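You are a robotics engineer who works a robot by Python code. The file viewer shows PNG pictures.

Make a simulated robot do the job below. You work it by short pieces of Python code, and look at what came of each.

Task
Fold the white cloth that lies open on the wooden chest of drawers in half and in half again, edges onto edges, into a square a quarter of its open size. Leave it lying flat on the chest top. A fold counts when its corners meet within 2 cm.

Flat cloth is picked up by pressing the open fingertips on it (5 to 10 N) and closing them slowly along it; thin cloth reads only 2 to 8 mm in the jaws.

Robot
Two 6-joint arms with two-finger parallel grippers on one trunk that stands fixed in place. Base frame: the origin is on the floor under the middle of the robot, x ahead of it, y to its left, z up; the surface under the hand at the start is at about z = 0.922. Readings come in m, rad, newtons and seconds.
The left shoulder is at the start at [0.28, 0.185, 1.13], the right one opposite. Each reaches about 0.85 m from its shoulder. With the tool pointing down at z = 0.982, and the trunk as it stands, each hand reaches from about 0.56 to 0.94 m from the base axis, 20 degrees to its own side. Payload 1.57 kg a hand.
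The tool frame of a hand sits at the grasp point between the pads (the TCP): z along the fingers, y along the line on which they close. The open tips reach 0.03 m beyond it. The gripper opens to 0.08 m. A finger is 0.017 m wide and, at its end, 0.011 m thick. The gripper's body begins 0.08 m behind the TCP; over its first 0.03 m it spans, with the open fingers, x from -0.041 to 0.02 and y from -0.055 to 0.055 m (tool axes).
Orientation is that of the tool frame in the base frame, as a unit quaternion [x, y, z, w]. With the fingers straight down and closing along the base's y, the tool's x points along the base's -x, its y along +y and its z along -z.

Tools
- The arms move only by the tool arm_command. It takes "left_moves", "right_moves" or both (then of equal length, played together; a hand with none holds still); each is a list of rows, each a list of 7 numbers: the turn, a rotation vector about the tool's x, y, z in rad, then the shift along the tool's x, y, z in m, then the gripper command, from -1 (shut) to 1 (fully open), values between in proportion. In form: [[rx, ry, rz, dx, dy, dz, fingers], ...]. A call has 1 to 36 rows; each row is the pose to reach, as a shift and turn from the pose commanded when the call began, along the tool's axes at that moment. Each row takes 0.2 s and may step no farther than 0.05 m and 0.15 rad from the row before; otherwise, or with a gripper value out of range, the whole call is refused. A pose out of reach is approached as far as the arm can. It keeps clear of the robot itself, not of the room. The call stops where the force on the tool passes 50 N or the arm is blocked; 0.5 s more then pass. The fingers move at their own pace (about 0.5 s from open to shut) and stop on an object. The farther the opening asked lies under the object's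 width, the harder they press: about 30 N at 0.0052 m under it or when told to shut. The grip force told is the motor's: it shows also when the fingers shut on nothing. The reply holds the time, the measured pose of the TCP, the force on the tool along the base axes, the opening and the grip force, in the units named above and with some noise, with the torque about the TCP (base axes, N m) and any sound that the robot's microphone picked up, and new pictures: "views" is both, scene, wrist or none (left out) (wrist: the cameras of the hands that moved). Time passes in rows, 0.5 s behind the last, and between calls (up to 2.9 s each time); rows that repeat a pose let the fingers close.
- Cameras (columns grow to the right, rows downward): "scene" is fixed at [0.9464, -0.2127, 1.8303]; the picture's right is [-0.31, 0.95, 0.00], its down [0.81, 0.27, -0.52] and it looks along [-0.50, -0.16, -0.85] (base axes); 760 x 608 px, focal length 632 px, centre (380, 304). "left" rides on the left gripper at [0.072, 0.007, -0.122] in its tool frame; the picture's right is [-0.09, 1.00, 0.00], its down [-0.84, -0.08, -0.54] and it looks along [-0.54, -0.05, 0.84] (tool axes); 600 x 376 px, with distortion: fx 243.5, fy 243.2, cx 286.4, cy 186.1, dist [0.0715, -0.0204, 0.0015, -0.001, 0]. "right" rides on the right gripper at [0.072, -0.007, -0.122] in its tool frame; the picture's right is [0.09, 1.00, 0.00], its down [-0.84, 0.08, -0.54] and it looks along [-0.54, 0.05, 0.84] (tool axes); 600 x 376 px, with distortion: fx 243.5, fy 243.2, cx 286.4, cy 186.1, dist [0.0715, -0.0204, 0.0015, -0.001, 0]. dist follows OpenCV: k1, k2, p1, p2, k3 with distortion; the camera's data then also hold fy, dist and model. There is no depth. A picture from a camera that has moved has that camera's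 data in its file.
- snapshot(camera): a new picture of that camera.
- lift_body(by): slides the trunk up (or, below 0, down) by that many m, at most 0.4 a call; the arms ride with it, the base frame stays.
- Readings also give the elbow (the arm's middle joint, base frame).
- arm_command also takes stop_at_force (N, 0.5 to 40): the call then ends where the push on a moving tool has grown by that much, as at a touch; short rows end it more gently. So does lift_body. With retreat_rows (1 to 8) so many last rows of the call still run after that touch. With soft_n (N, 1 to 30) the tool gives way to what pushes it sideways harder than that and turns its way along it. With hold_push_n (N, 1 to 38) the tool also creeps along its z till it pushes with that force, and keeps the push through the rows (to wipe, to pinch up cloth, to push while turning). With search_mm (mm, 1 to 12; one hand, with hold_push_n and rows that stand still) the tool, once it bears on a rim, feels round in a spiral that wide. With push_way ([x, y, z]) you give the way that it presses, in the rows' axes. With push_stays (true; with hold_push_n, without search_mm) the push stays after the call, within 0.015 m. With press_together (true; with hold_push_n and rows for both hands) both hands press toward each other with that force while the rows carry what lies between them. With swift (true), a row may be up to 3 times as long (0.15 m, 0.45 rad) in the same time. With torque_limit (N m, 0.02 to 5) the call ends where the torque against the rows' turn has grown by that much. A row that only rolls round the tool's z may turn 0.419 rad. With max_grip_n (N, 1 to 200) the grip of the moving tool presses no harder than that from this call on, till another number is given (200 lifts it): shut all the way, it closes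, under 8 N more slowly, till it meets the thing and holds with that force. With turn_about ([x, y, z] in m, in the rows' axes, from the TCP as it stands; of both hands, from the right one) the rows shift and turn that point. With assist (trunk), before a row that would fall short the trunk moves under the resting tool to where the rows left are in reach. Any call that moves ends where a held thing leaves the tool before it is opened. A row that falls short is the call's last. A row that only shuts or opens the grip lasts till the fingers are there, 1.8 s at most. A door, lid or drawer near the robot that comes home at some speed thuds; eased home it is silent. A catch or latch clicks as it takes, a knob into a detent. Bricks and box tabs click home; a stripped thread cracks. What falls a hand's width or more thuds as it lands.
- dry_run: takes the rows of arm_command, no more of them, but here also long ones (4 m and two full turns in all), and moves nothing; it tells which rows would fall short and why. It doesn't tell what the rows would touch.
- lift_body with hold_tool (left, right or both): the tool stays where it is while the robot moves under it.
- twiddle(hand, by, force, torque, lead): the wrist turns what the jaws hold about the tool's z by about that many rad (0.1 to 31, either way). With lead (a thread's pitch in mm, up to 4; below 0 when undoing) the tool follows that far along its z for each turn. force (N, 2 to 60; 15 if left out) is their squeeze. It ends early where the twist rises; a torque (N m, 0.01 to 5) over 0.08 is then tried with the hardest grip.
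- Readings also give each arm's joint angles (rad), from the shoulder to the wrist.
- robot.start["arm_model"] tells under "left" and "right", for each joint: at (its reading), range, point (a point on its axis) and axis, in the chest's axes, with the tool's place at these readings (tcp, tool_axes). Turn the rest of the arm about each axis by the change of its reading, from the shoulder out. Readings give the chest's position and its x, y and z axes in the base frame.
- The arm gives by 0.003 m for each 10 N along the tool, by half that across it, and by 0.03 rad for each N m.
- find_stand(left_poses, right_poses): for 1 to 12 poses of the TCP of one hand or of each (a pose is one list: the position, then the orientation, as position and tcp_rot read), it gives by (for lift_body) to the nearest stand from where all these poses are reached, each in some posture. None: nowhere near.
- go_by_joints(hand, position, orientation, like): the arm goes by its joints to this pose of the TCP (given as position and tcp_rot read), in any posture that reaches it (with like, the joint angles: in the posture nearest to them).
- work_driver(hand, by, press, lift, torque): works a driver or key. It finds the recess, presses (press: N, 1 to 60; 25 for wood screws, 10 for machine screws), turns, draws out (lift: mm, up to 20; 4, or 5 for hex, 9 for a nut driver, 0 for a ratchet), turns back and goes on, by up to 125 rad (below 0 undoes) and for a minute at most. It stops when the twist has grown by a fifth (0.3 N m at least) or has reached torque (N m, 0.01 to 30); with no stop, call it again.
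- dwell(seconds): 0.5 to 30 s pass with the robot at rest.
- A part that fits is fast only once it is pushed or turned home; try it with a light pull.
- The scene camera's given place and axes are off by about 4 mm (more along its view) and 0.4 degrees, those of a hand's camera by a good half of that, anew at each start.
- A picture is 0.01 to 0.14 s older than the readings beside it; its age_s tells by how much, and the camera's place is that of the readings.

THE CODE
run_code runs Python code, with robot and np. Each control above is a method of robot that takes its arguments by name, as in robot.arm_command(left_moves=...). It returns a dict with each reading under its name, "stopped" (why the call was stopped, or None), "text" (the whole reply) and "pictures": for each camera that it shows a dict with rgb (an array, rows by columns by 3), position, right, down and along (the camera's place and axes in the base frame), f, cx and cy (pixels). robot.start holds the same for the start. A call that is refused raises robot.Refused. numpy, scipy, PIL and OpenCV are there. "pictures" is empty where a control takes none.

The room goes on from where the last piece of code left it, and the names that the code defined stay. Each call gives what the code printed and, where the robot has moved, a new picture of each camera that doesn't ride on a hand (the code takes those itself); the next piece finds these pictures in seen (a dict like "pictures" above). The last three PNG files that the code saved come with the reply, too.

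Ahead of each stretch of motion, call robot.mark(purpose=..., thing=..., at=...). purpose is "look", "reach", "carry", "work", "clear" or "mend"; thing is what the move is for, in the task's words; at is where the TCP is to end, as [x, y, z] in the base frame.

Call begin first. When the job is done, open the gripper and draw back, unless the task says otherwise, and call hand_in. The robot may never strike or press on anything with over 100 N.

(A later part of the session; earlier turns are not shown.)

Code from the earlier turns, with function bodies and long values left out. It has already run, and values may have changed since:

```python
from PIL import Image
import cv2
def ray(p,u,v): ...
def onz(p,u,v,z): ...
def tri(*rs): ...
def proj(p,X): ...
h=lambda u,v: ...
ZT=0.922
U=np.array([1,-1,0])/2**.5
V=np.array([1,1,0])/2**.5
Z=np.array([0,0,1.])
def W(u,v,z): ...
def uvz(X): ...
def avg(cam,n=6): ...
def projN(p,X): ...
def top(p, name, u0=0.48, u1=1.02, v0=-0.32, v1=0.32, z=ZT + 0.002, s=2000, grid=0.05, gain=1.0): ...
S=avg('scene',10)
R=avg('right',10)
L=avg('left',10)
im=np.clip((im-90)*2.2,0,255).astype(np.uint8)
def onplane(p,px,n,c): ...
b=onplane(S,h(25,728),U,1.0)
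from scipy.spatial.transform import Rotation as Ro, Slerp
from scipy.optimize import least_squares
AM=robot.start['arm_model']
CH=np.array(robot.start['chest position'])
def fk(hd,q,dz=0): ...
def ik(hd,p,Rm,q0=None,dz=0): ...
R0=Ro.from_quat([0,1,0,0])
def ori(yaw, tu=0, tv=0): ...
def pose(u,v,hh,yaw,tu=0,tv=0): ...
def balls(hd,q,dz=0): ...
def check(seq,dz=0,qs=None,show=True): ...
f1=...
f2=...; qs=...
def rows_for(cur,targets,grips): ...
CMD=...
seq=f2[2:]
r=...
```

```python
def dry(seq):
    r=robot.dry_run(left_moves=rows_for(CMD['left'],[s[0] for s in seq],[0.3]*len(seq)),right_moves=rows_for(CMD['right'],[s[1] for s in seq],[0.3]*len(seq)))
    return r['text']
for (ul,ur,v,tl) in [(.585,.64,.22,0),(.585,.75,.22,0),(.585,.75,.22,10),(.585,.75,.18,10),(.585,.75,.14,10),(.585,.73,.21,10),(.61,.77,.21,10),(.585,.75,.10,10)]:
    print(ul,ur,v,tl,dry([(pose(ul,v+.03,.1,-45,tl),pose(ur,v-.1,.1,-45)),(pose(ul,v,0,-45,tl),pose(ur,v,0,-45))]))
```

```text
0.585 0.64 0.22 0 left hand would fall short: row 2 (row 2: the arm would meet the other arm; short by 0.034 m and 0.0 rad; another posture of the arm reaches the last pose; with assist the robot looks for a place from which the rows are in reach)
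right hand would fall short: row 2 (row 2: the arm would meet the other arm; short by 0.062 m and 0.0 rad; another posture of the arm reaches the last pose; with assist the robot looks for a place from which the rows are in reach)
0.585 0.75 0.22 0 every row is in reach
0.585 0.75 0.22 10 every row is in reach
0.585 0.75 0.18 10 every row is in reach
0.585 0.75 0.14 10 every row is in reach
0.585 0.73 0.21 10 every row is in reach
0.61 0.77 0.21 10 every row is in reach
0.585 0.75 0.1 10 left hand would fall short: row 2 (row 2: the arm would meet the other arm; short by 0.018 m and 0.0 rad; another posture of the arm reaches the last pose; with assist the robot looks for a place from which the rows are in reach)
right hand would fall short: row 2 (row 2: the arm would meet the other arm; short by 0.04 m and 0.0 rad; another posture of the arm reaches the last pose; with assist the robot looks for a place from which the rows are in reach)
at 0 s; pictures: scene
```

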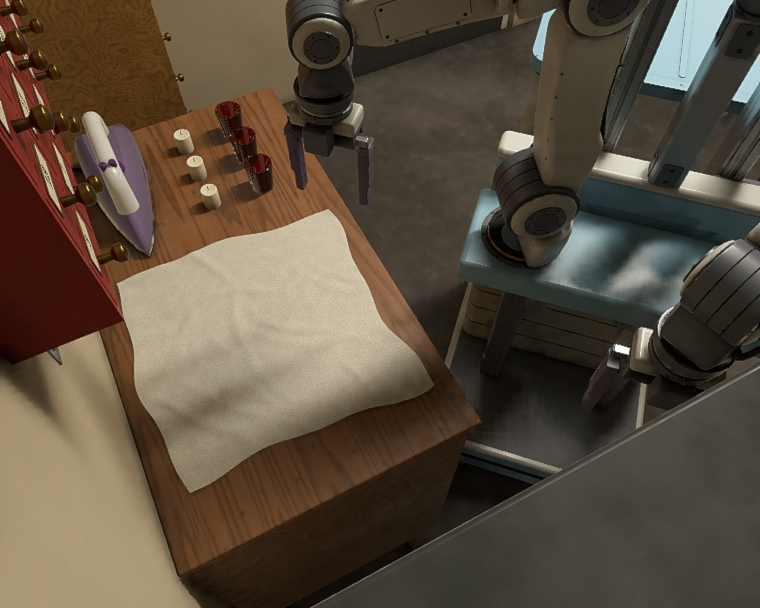

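```python
from scipy.interpolate import PchipInterpolator
def gcmd(w): return float(np.clip(w/0.04-1,-1,1))
def path(wps,n,ts=None,ease=True):
    wps=np.array(wps,float); ts=np.linspace(0,1,len(wps)) if ts is None else np.array(ts,float)/ts[-1]
    s=np.arange(1,n+1)/n
    if ease: s=0.35*s+0.65*(3*s**2-2*s**3)
    f=PchipInterpolator(ts,wps,axis=0) if len(wps)>2 else (lambda x: wps[0]+np.outer(x,wps[1]-wps[0]))
    return f(s)
ST={}
def tip(r,hd):
    Rm=Ro.from_quat(r[hd+'_tcp_rot']).as_matrix(); return uvz(np.array(r[hd+'_position'])+0.03*Rm[:,2])-[0,0,ZT]
def rep(r):
    print('t',r['time'],'stopped',r['stopped'])
    for hd in ['left','right']:
        print(hd,'tip',tip(r,hd),'F',r[hd+'_force'],'gap',r[hd+'_finger_gap'],'gF',r[hd+'_grasp_force'],'q',r[hd+'_joint angles'])
    print('chest',r['chest position'])
def mk(pl,pr):
    kw={}
    for hd,pp in (('left',pl),('right',pr)):
        if pp is not None: kw[hd+'_moves']=rows_for(CMD[hd],[pose(*w[:6]) for w in pp],[gcmd(w[6]) for w in pp])
    return kw
def go(pl=None,pr=None,**k):
    r=robot.arm_command(**mk(pl,pr),**k)
    for hd,pp in (('left',pl),('right',pr)):
        if pp is not None: CMD[hd]=pose(*pp[-1][:6]); ST[hd]=np.array(pp[-1])
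    rep(r); return r
def pre(pl,pr,step=3):
    n=len(pl); check([(str(i),pose(*pl[i][:6]),pose(*pr[i][:6])) for i in list(range(0,n-1,step))+[n-1]])
    print(robot.dry_run(**mk(pl,pr))['text'])
def save(p,name,k=2):
    im=Image.fromarray(p['rgb']); im.resize((im.width*k,im.height*k),Image.LANCZOS).save(name)
for hd in ['left','right']: ST[hd]=np.r_[tip(robot.start,hd),0,0,0,0.08]
pl=path([ST['left'],[.589,.178,.035,45,0,0,.055]],12)
pr=path([ST['right'],[.590,-.193,.035,45,0,0,.055]],12)
pre(pl,pr)
robot.mark(purpose='reach',thing='white cloth, its two near corners',at=[float(x) for x in pose(*pl[-1][:6])[0]])
r=go(pl,pr)
L=avg('left',4);R=avg('right',4);save(L,'l.png');save(R,'r.png')
a=top(L,None,.50,.68,.10,.28,s=4000,grid=.02);b=top(R,None,.50,.68,-.29,-.11,s=4000,grid=.02)
Image.fromarray(np.hstack([a,b])).save('t.png')
```

```text
0        err 0.000 0.000 arms 0.204 16 11 cab 0.198 shelf -0.007 [-0.6   0.21  1.59  0.    1.34  0.63] [ 1.15 -0.09  1.92 -0.    1.31 -1.18]
3        err 0.000 0.000 arms 0.165 35  7 cab 0.212 shelf 0.053 [-0.75  0.32  1.61  0.    1.21  0.97] [ 1.27 -0.01  2.03 -0.    1.13 -1.49]
6        err 0.000 0.000 arms 0.138 35  5 cab 0.219 shelf 0.067 [-0.91  0.53  1.52  0.    1.09  1.39] [ 1.42  0.14  2.1  -0.    0.9  -1.9 ]
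9        err 0.000 0.000 arms 0.118 17  7 cab 0.236 shelf 0.067 [-1.03  0.75  1.33  0.    1.06  1.73] [ 1.53  0.32  2.1  -0.    0.72 -2.23]
11       err 0.000 0.000 arms 0.106 17  6 cab 0.245 shelf 0.067 [-1.07  0.85  1.22  0.    1.07  1.85] [ 1.57  0.4   2.08 -0.    0.67 -2.35]
every row is in reach
t 3.0 stopped None
left tip [0.5873 0.1778 0.0347] F [0.4, -0.1, 0.2] gap 0.0548 gF 0.0 q [-1.072, 0.848, 0.0, 1.225, 0.0, 1.072, 1.855]
right tip [ 0.5912 -0.1904  0.0344] F [0.1, 0.6, 0.0] gap 0.0552 gF 0.1 q [1.564, 0.398, 0.0, 2.077, 0.0, 0.67, -2.351]
chest [0.2796, -0.0008, 1.1297]
at 3 s; pictures: scene, l.png, r.png, t.png
```

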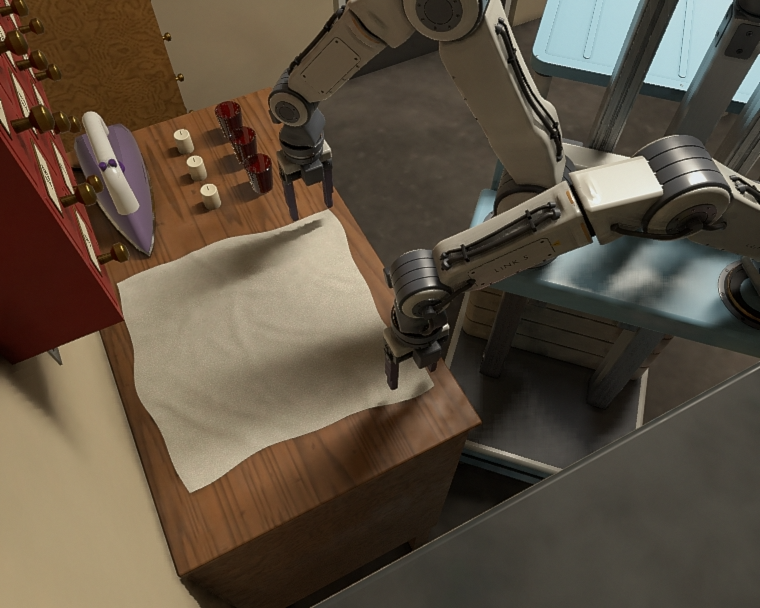

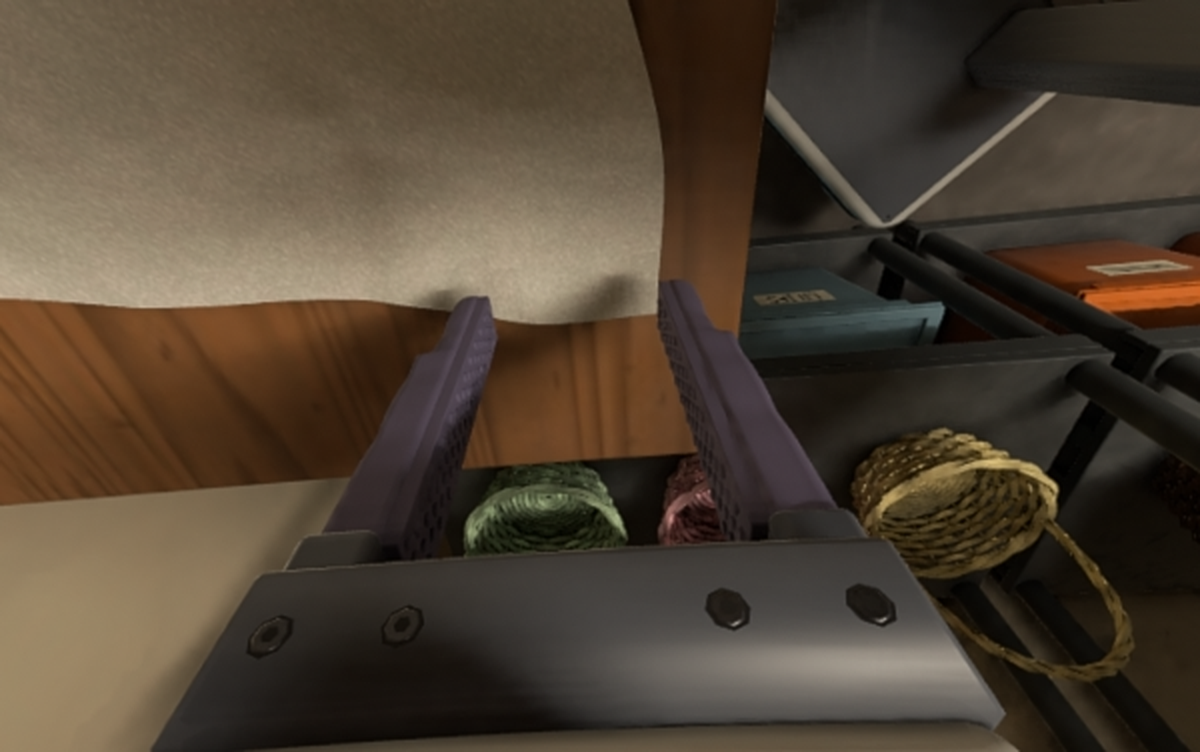

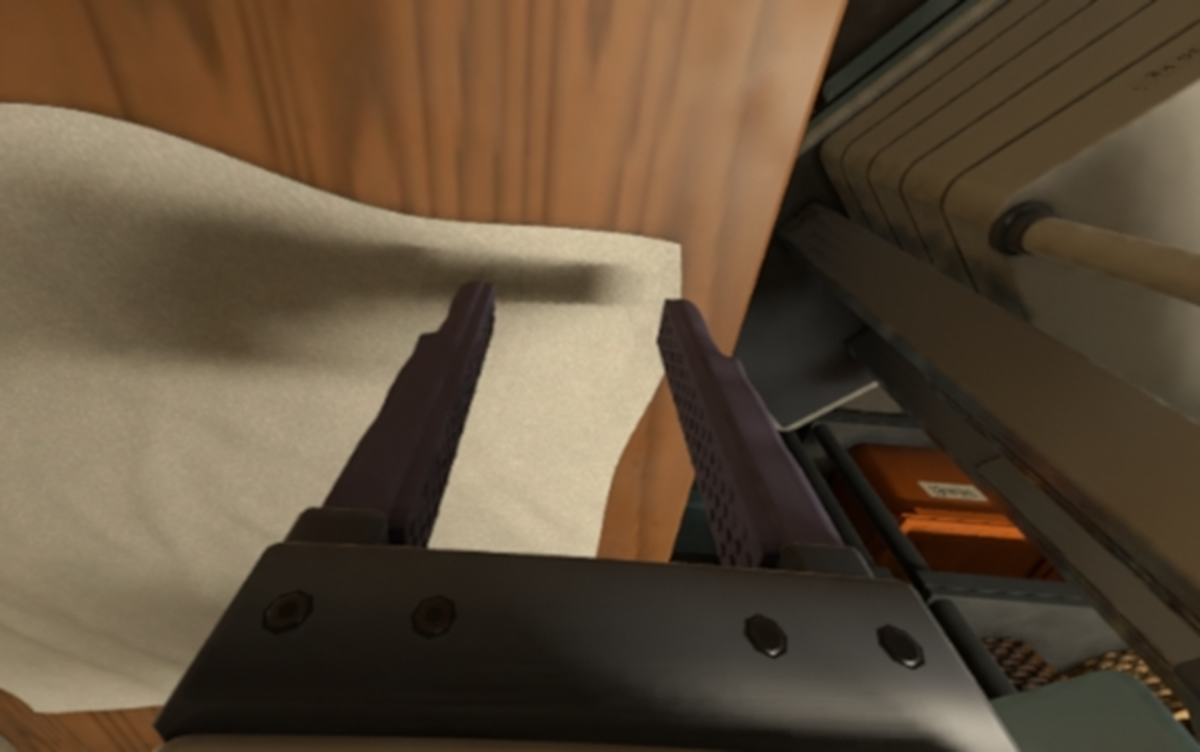

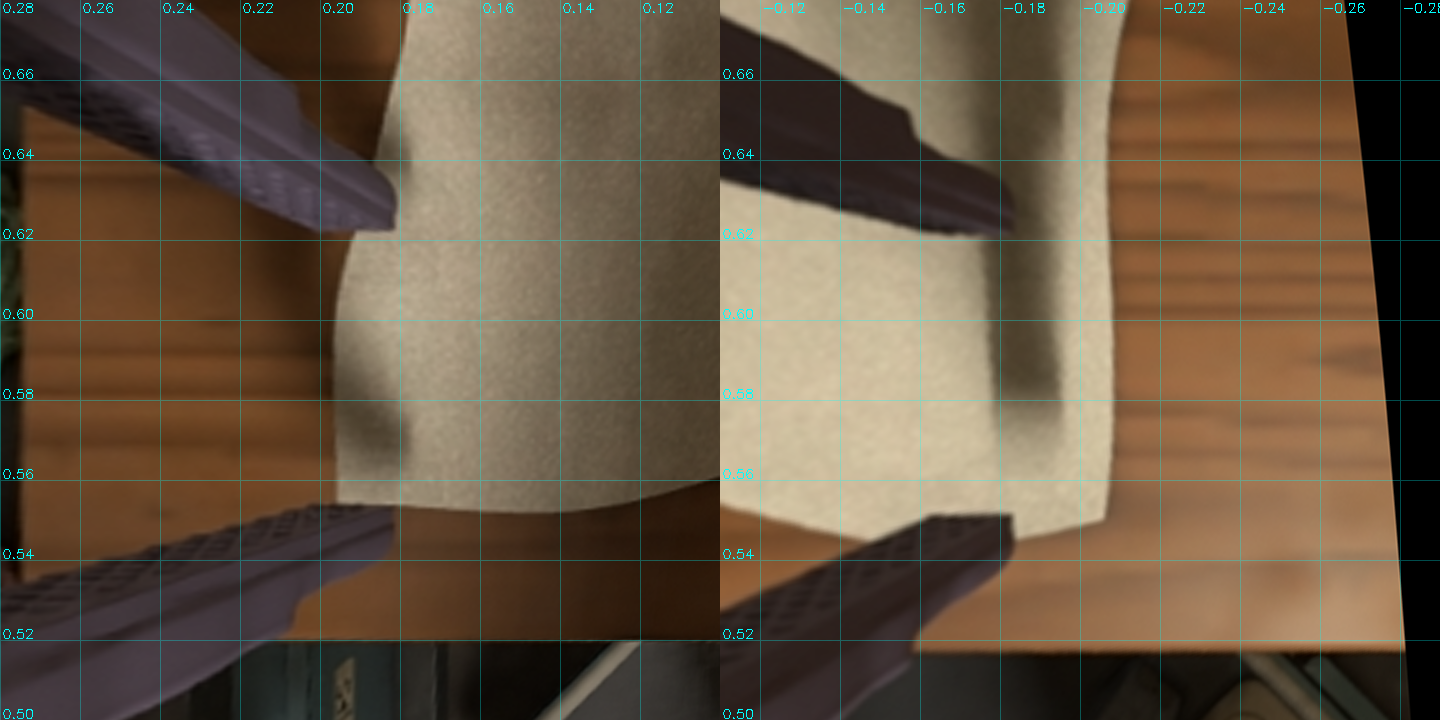

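```python
pl=path([ST['left'],[.589,.178,.005,45,0,0,.055]],3)
pr=path([ST['right'],[.584,-.192,.005,45,0,0,.055]],3)
r=go(pl,pr)
def still(hd,ws): 
    return np.array([np.r_[ST[hd][:6],w] for w in ws])
ws=[.055]*5+list(np.linspace(.055,0,12)[1:])+[0]
robot.mark(purpose='work',thing='white cloth, pinch up its two near corners',at=[float(x) for x in pose(.589,.178,0,45)[0]])
r=go(still('left',ws),still('right',ws),hold_push_n=7)
print(r['text'])
L=avg('left',3);R=avg('right',3);save(L,'l.png');save(R,'r.png')
```

```text
t 4.1 stopped None
left tip [0.5878 0.1769 0.0057] F [0.0, 0.4, 0.0] gap 0.0548 gF 0.1 q [-1.068, 0.89, 0.0, 1.25, 0.0, 1.004, 1.852]
right tip [ 0.5849 -0.1901  0.0073] F [-0.1, 0.0, -0.2] gap 0.0552 gF 0.0 q [1.578, 0.452, 0.0, 2.115, 0.002, 0.578, -2.365]
chest [0.2796, -0.0007, 1.1297]
t 20.2 stopped None
left tip [0.588  0.1767 0.0011] F [-0.3, 0.3, 8.4] gap 0.003 gF 29.7 q [-1.072, 0.895, 0.0, 1.253, -0.003, 0.991, 1.855]
right tip [ 0.5834 -0.192   0.0019] F [-0.1, -0.2, 6.4] gap 0.0026 gF 30.0 q [1.576, 0.466, 0.0, 2.121, -0.005, 0.553, -2.36]
chest [0.2793, -0.0005, 1.1298]
time: 20.2
left_position: [0.5406, -0.2908, 0.9531]
left_tcp_rot: [-0.382, 0.924, -0.001, 0.002]
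left_force: [-0.3, 0.3, 8.4]
left_mean force: [0.0, -0.39, 6.82]
left_ft_torque: [0.01, -0.02, 0.02]
left_finger_gap: 0.003
left_grasp_force: 29.7
left_joint angles: [-1.072, 0.895, 0.0, 1.253, -0.003, 0.991, 1.855]
left_elbow: [0.4138, -0.0621, 1.3092]
right_position: [0.2769, -0.5483, 0.9539]
right_tcp_rot: [-0.384, 0.923, 0.001, -0.002]
right_force: [-0.1, -0.2, 6.4]
right_mean force: [0.21, 0.27, 6.75]
right_ft_torque: [0.01, -0.04, 0.03]
right_finger_gap: 0.0026
right_grasp_force: 30.0
right_joint angles: [1.576, 0.466, 0.0, 2.121, -0.005, 0.553, -2.36]
right_elbow: [0.2809, -0.3642, 1.408]
left joints allow a turn about the tool's z of: [4.712, -1.047]
right joints allow a turn about the tool's z of: [5.236, -0.524]
trunk travel left (down, up): [-0.725, 0.265]
chest position: [0.2793, -0.0005, 1.1298]
chest axes: [[1.0, 0.0001, 0.0002], [-0.0001, 1.0, -0.0002], [-0.0002, 0.0002, 1.0]]
at 20 s; pictures: scene, l.png, r.png
```

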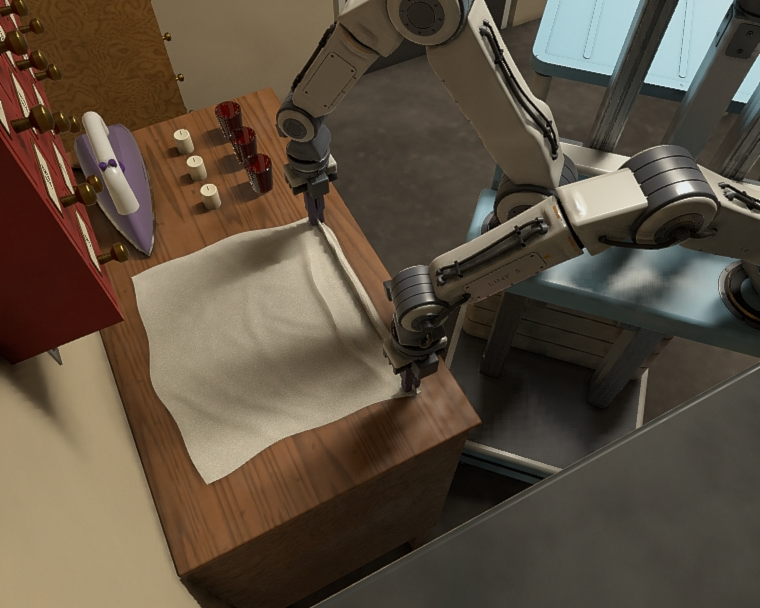

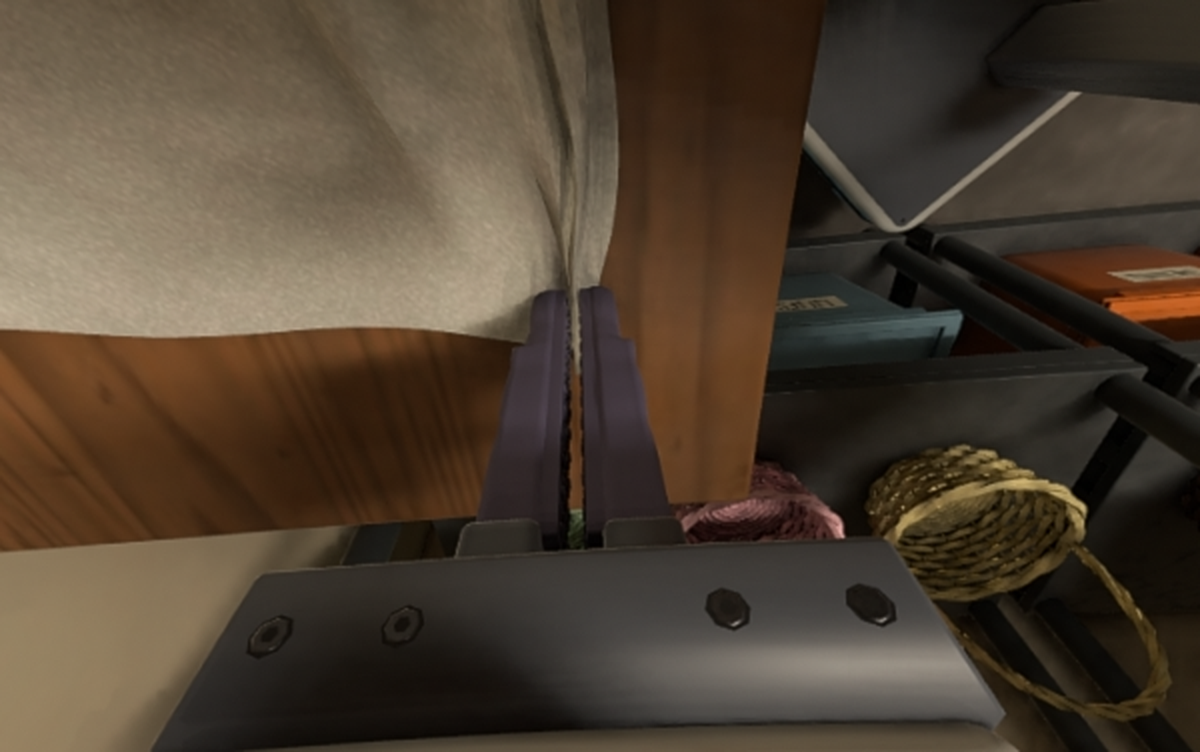

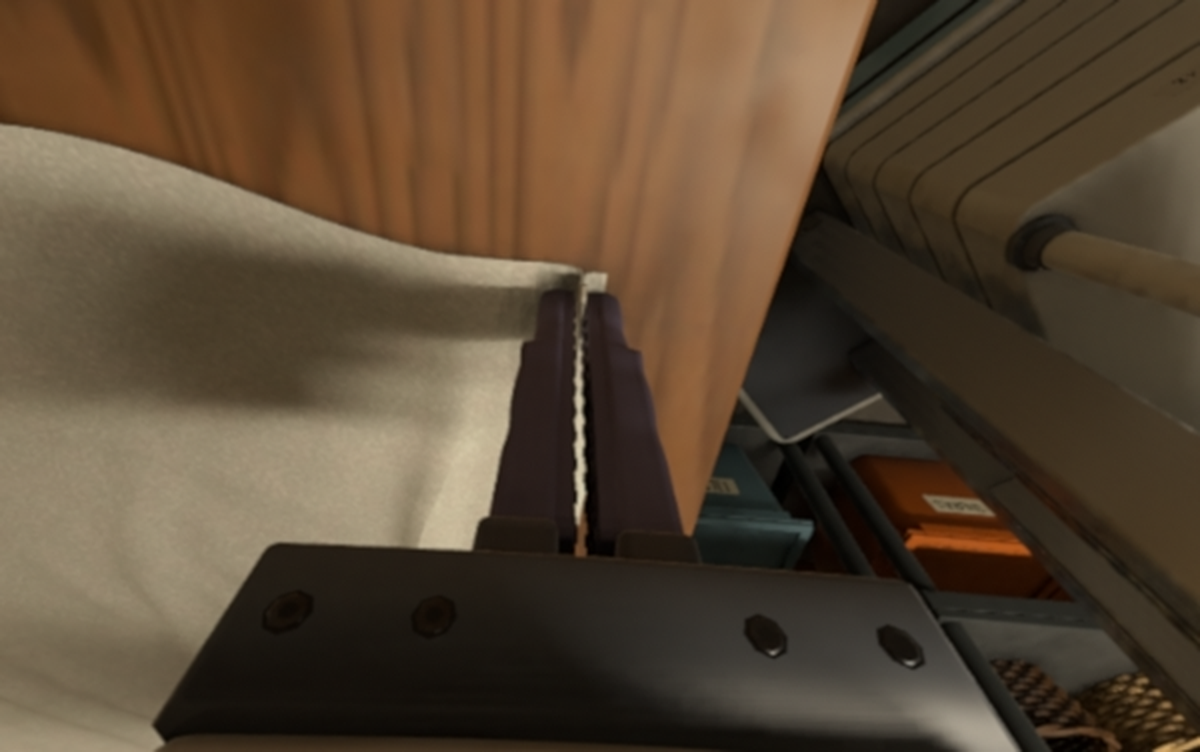

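```python
def setc(hd,w): ST[hd]=np.array(w,float); CMD[hd]=pose(*w[:6])
setc('left',[.589,.178,-.001,45,0,0,0]); setc('right',[.584,-.192,-.001,45,0,0,0])
pl=path([ST['left'],[.600,.198,.19,45,15,0,0],[.580,.216,.372,45,30,0,0]],20,[0,.45,1])
pr=path([ST['right'],[.598,-.174,.19,45,10,0,0],[.580,-.157,.372,45,20,0,0]],20,[0,.45,1])
pre(pl,pr,5)
robot.mark(purpose='work',thing='white cloth, first fold: lift its near edge',at=[float(x) for x in pose(*pl[-1][:6])[0]])
r=go(pl,pr)
L=avg('left',1);R=avg('right',1);save(L,'l.png');save(R,'r.png')
S=avg('scene',1);save(S,'s.png')
```

```text
0        err 0.000 0.000 arms 0.106 17  6 cab 0.260 shelf 0.067 [-1.06  0.88  1.26 -0.    0.99  1.85] [ 1.58  0.44  2.12  0.01  0.57 -2.37]
5        err 0.000 0.000 arms 0.105 18  8 cab 0.247 shelf 0.067 [-1.06  0.66  1.32 -0.05  1.02  1.87] [ 1.59  0.2   2.07  0.1   0.8  -2.44]
10       err 0.000 0.000 arms 0.090 18 10 cab 0.235 shelf 0.067 [-1.06  0.45  1.29 -0.1   1.09  1.87] [ 1.62 -0.01  1.9   0.18  1.12 -2.47]
15       err 0.000 0.000 arms 0.075 19 12 cab 0.253 shelf 0.067 [-1.06  0.31  1.21 -0.13  1.17  1.87] [ 1.68 -0.11  1.68  0.24  1.38 -2.49]
19       err 0.000 0.000 arms 0.072 19 12 cab 0.267 shelf 0.067 [-1.07  0.26  1.17 -0.15  1.21  1.87] [ 1.72 -0.13  1.57  0.28  1.49 -2.5 ]
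every row is in reach
t 24.7 stopped None
left tip [0.5792 0.2164 0.3718] F [-1.9, -0.8, 0.2] gap 0.003 gF 30.1 q [-1.068, 0.253, 0.0, 1.176, -0.145, 1.211, 1.868]
right tip [ 0.5802 -0.1562  0.3726] F [2.0, 2.0, -0.6] gap 0.0026 gF 30.4 q [1.721, -0.126, 0.0, 1.56, 0.279, 1.504, -2.503]
chest [0.2796, -0.0007, 1.1297]
at 26 s; pictures: scene, l.png, r.png, s.png
```

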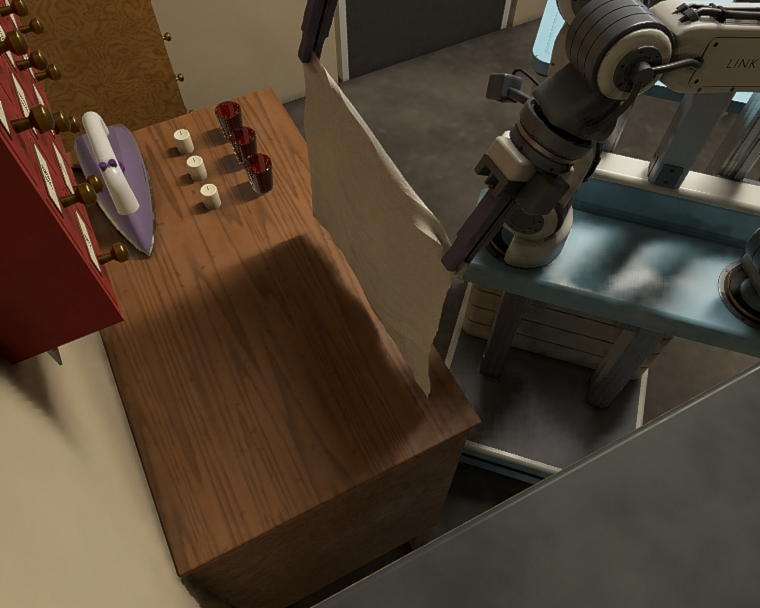

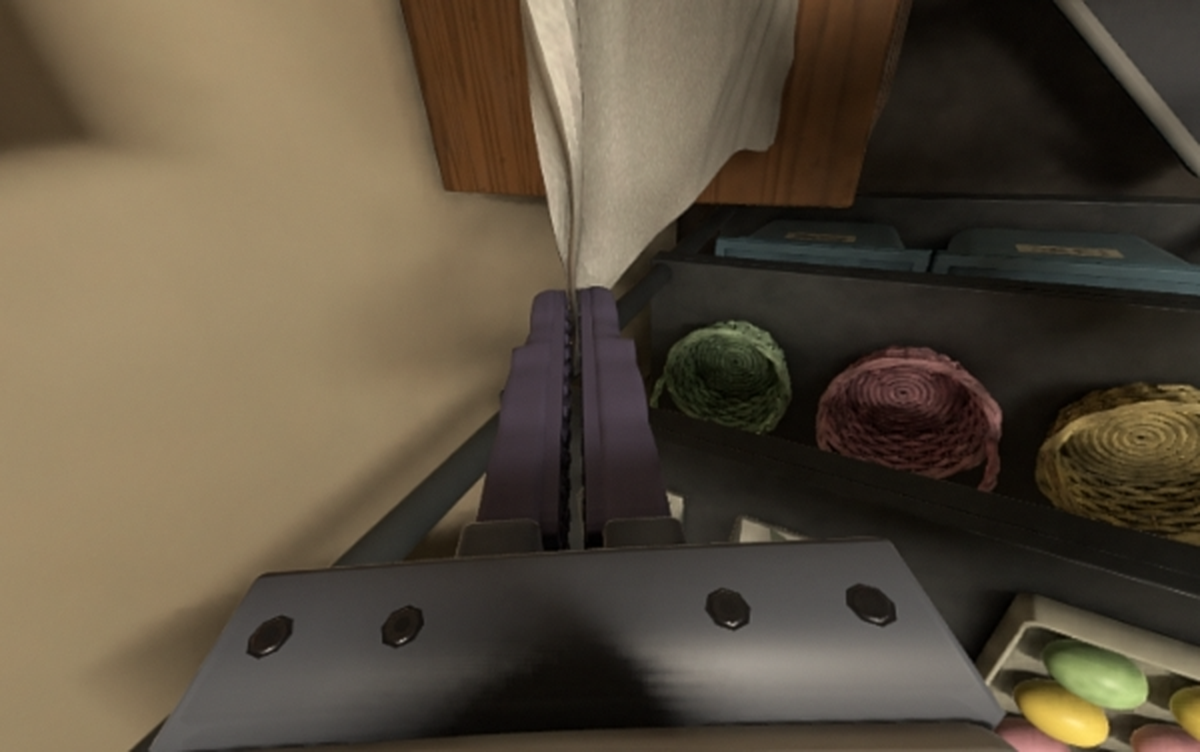

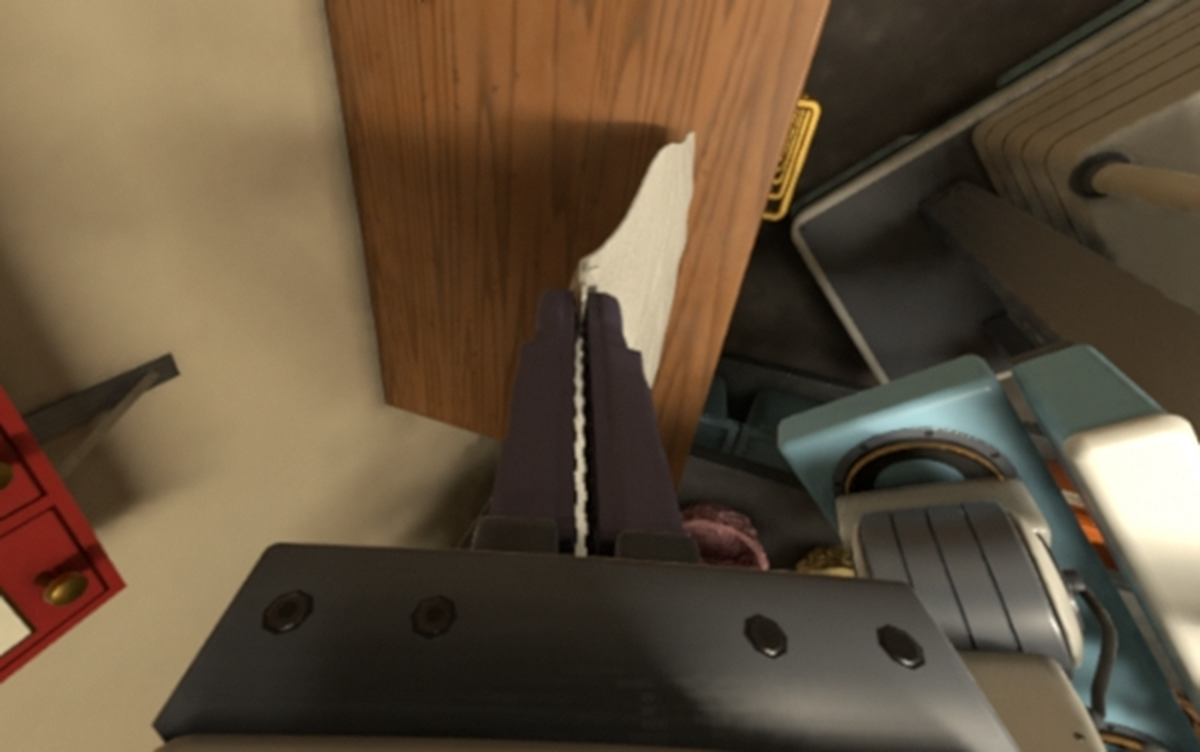

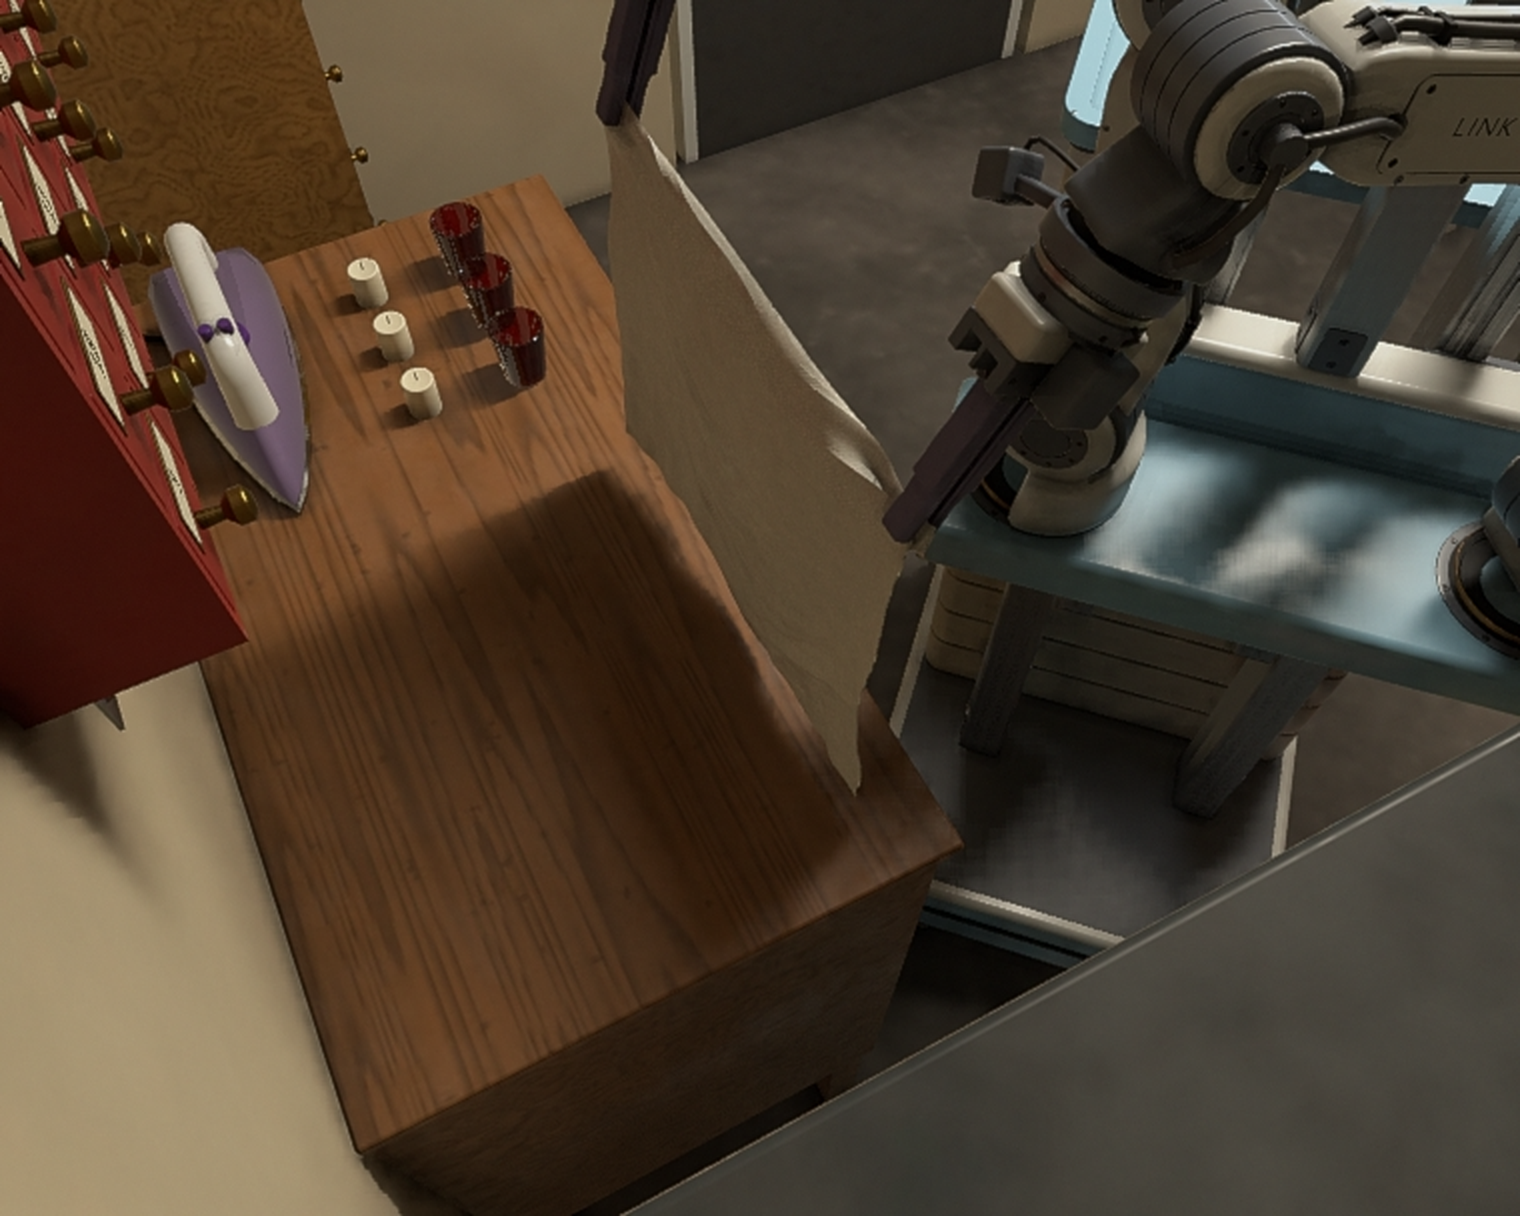

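```python
x,e=tri(ray(S,*h(856,795)),ray(L,*h(768,150)));print(uvz(x)-[0,0,ZT],e)
x,e=tri(ray(S,*h(627,430)),ray(R,*h(692,131)));print(uvz(x)-[0,0,ZT],e)
for px in [(856,795),(790,700),(740,610),(700,535),(660,465),(627,430)]:
    print(uvz(onplane(S,h(*px),U,0.585))-[0,0,ZT])
S=avg('scene',4)
def crop(p,box,name,k=5,g=1.3):
    im=Image.fromarray(np.clip(p['rgb']*g,0,255).astype(np.uint8)).crop(box); im=im.resize((im.width*k,im.height*k),Image.BICUBIC)
    if name: im.save(name)
    return np.array(im)
crop(S,(270,170,490,420),'s.png',5,1.6)
```

```text
[0.5864 0.2206 0.0419] [np.float64(0.003452757084669615), np.float64(0.003452757084669662)]
[ 0.5964 -0.1811  0.0342] [np.float64(0.002576315094598129), np.float64(0.0025763150945981)]
[0.585  0.2132 0.0272]
[ 0.585   0.107  -0.0008]
[0.585 0.016 0.006]
[ 0.585  -0.0613  0.017 ]
[ 0.585  -0.144   0.0198]
[ 0.585  -0.226  -0.0203]
at 26 s; pictures: s.png
```

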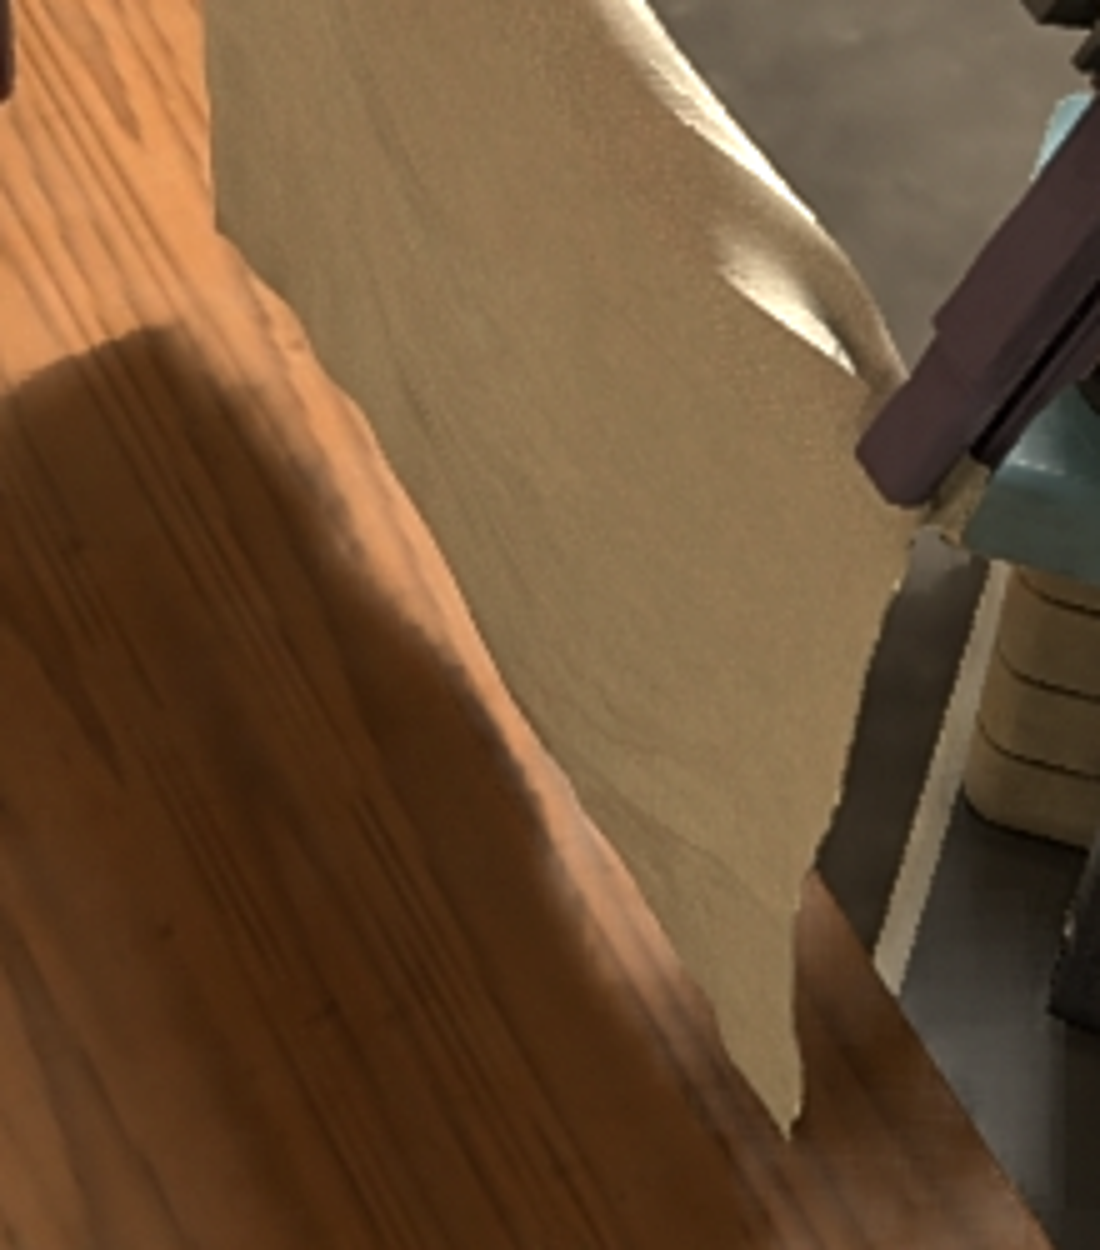

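```python
wp=[(.580,.372,30,20),(.570,.360,30,20),(.580,.342,30,20),(.610,.326,31,20),(.660,.293,34,21),(.74,.215,39,23),(.805,.148,43,25)]
ts=[0,.10,.2,.32,.48,.76,1]
pl=path([[u,.216,hh,45,a,0,0] for u,hh,a,b in wp],22,ts)
pr=path([[u,-.157+.0025*min(i,1),hh,45,b,0,0] for i,(u,hh,a,b) in enumerate(wp)],22,ts)
pre(pl,pr,7)
robot.mark(purpose='work',thing='white cloth, first fold: lay its lower half flat',at=[float(x) for x in pose(*pl[-1][:6])[0]])
r=go(pl,pr)
L=avg('left',2);R=avg('right',2);save(L,'l.png');save(R,'r.png')
S=avg('scene',3);top(S,'t.png')
```

```text
0        err 0.000 0.000 arms 0.069 19 12 cab 0.270 shelf 0.067 [-1.07  0.24  1.2  -0.15  1.2   1.88] [ 1.73 -0.14  1.59  0.28  1.49 -2.51]
7        err 0.000 0.000 arms 0.080 19 12 cab 0.236 shelf 0.067 [-1.05  0.31  1.26 -0.16  1.05  1.88] [ 1.63 -0.1   1.7   0.27  1.31 -2.46]
14       err 0.000 0.000 arms 0.119 17  9 cab 0.128 shelf 0.067 [-1.    0.65  1.14 -0.21  0.71  1.9 ] [ 1.41  0.17  1.75  0.29  0.91 -2.34]
21       err 0.000 0.000 arms 0.126 16  7 cab 0.113 shelf 0.067 [-0.98  0.93  0.91 -0.25  0.58  1.92] [ 1.33  0.4   1.7   0.35  0.69 -2.34]
every row is in reach
t 30.8 stopped None
left tip [0.8031 0.2149 0.145 ] F [-0.3, 1.5, -0.5] gap 0.003 gF 29.6 q [-0.984, 0.923, 0.0, 0.925, -0.246, 0.567, 1.923]
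right tip [ 0.8048 -0.1529  0.1463] F [0.5, -1.4, -0.6] gap 0.0026 gF 30.4 q [1.326, 0.4, 0.0, 1.712, 0.36, 0.681, -2.353]
chest [0.2795, -0.0007, 1.1297]
at 31 s; pictures: scene, l.png, r.png, t.png
```

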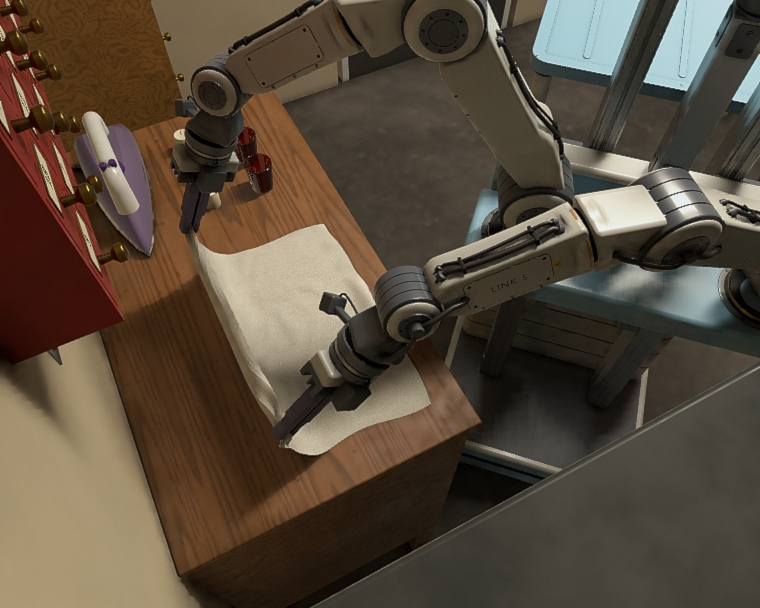

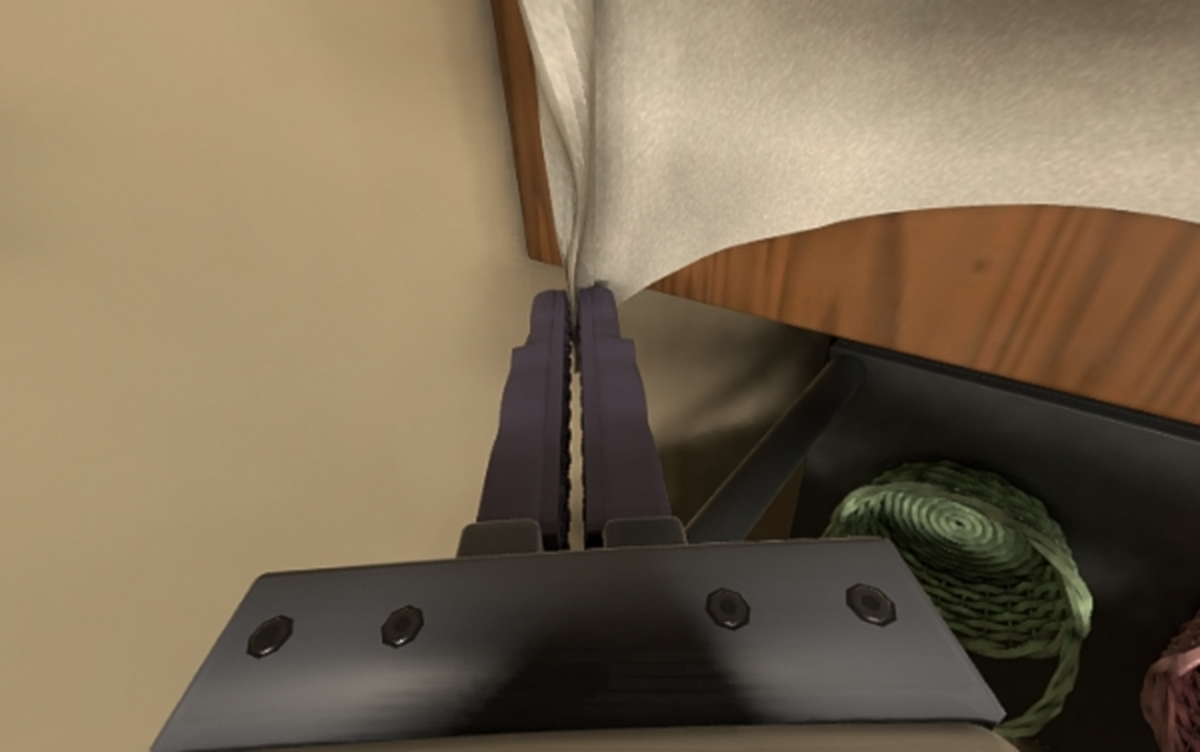

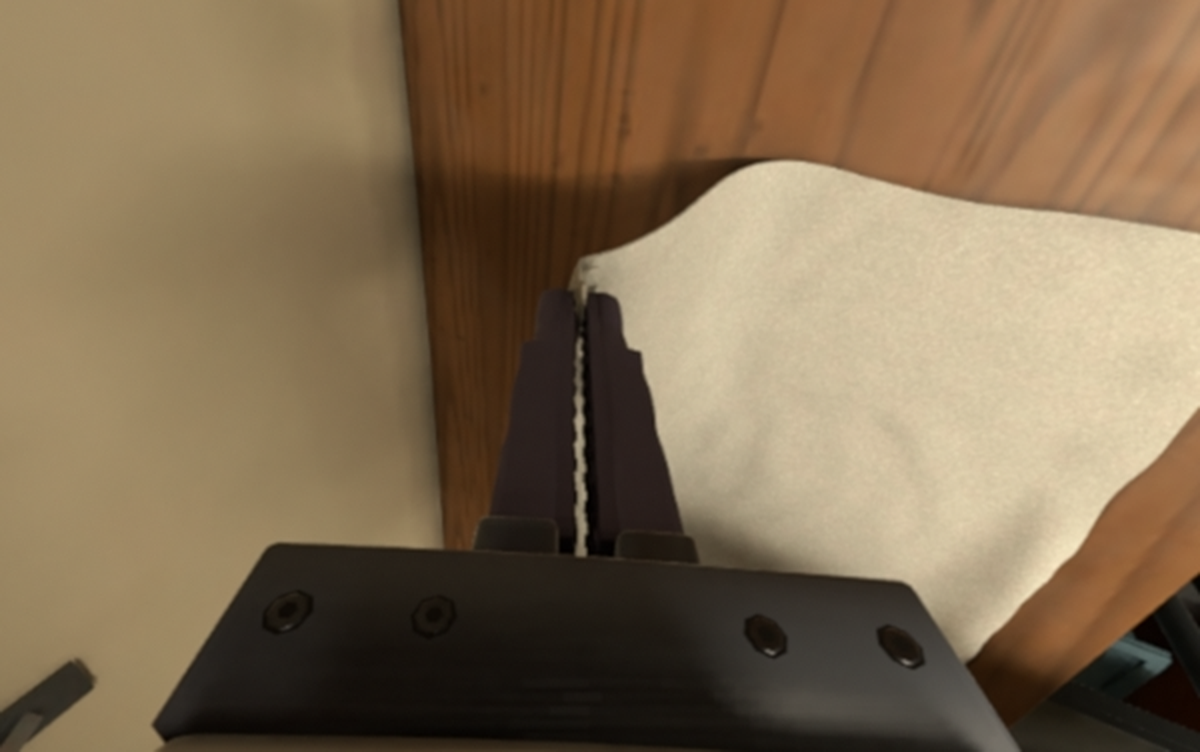

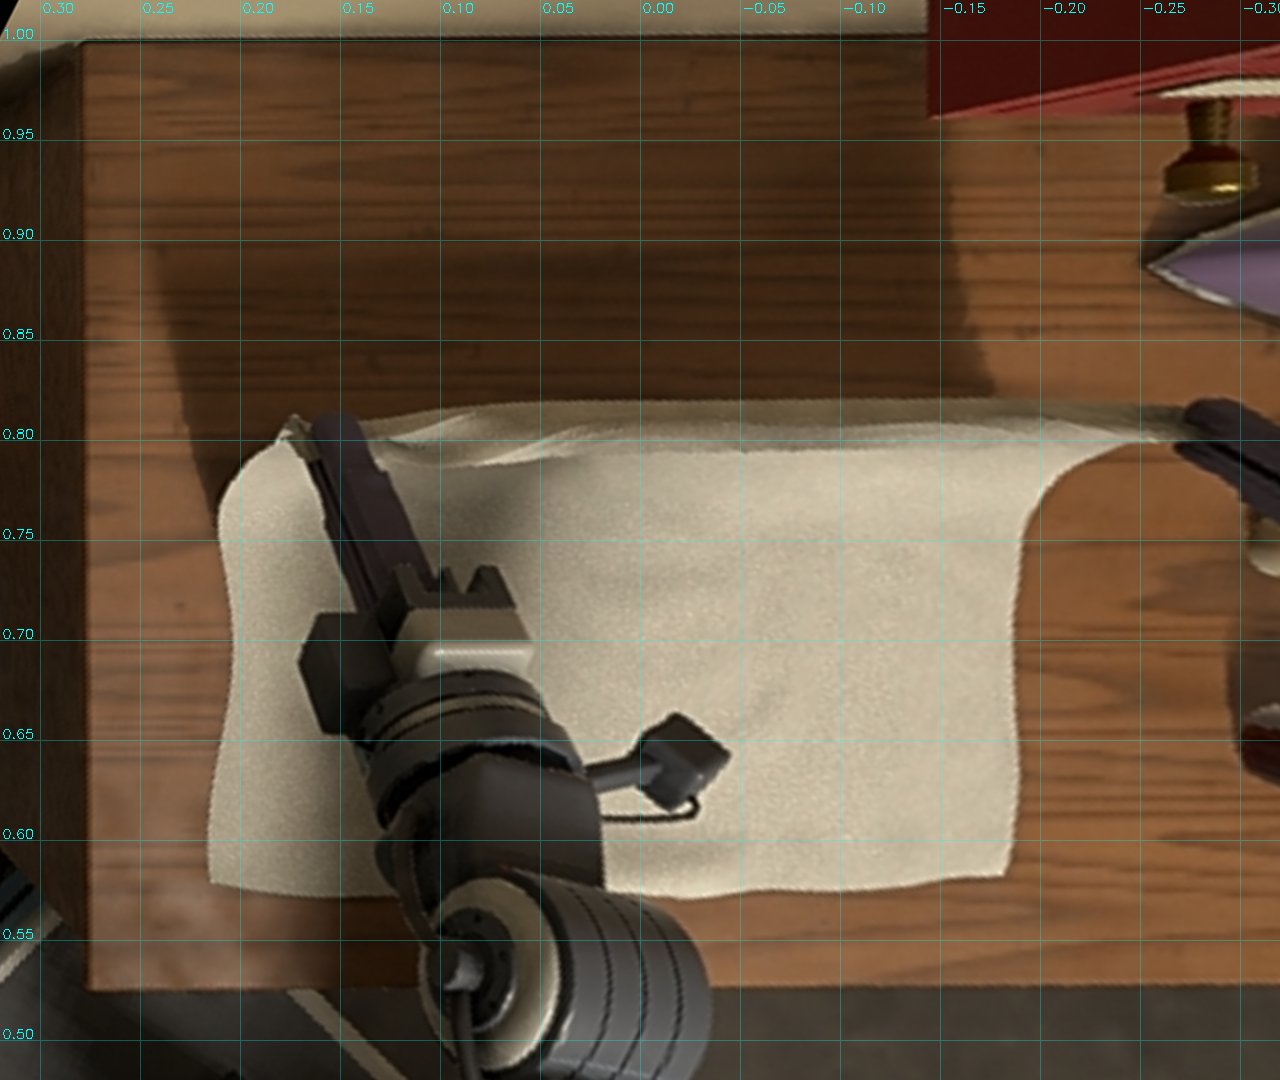

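```python
wp=[(.805,.148,43,25,0),(.765,.137,36,21,.3),(.710,.095,24,14,.7),(.660,.042,9,5,1),(.636,.008,0,0,1)]
ts=[0,.22,.5,.78,1]
pl=path([[u,.216+(.2035-.216)*s,hh,45,a,0,0] for u,hh,a,b,s in wp],16,ts)
pr=path([[u-.002*s,-.1545+(-.1675+.1545)*s,hh-.001*s,45,b,0,0] for u,hh,a,b,s in wp],16,ts)
pre(pl,pr,7)
robot.mark(purpose='work',thing='white cloth, first fold: near edge onto the other edge',at=[float(x) for x in pose(*pl[-1][:6])[0]])
r=go(pl,pr)
L=avg('left',2);R=avg('right',2);save(L,'l.png');save(R,'r.png')
S=avg('scene',3);top(S,'t.png')
```

```text
0        err 0.000 0.000 arms 0.126 16  7 cab 0.116 shelf 0.067 [-0.98  0.92  0.93 -0.24  0.59  1.92] [ 1.33  0.39  1.72  0.34  0.69 -2.34]
7        err 0.000 0.000 arms 0.122 17  7 cab 0.175 shelf 0.067 [-1.01  0.84  1.11 -0.13  0.79  1.86] [ 1.41  0.36  1.92  0.23  0.68 -2.36]
14       err 0.000 0.000 arms 0.121 15  5 cab 0.216 shelf 0.067 [-1.    1.02  0.96 -0.    1.15  1.79] [ 1.44  0.49  2.03  0.01  0.62 -2.23]
15       err 0.000 0.000 arms 0.121 15  5 cab 0.218 shelf 0.067 [-1.    1.03  0.94  0.    1.16  1.79] [ 1.44  0.5   2.03 -0.    0.61 -2.23]
every row is in reach
t 34.9 stopped None
left tip [0.6354 0.2025 0.0064] F [-0.3, -1.1, 0.1] gap 0.0032 gF 30.3 q [-1.004, 1.031, 0.0, 0.955, -0.002, 1.154, 1.791]
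right tip [ 0.6349 -0.1657  0.0087] F [1.2, 0.6, 2.5] gap 0.0026 gF 29.7 q [1.438, 0.492, 0.0, 2.032, -0.002, 0.618, -2.224]
chest [0.2795, -0.0006, 1.1298]
at 35 s; pictures: scene, l.png, r.png, t.png
```

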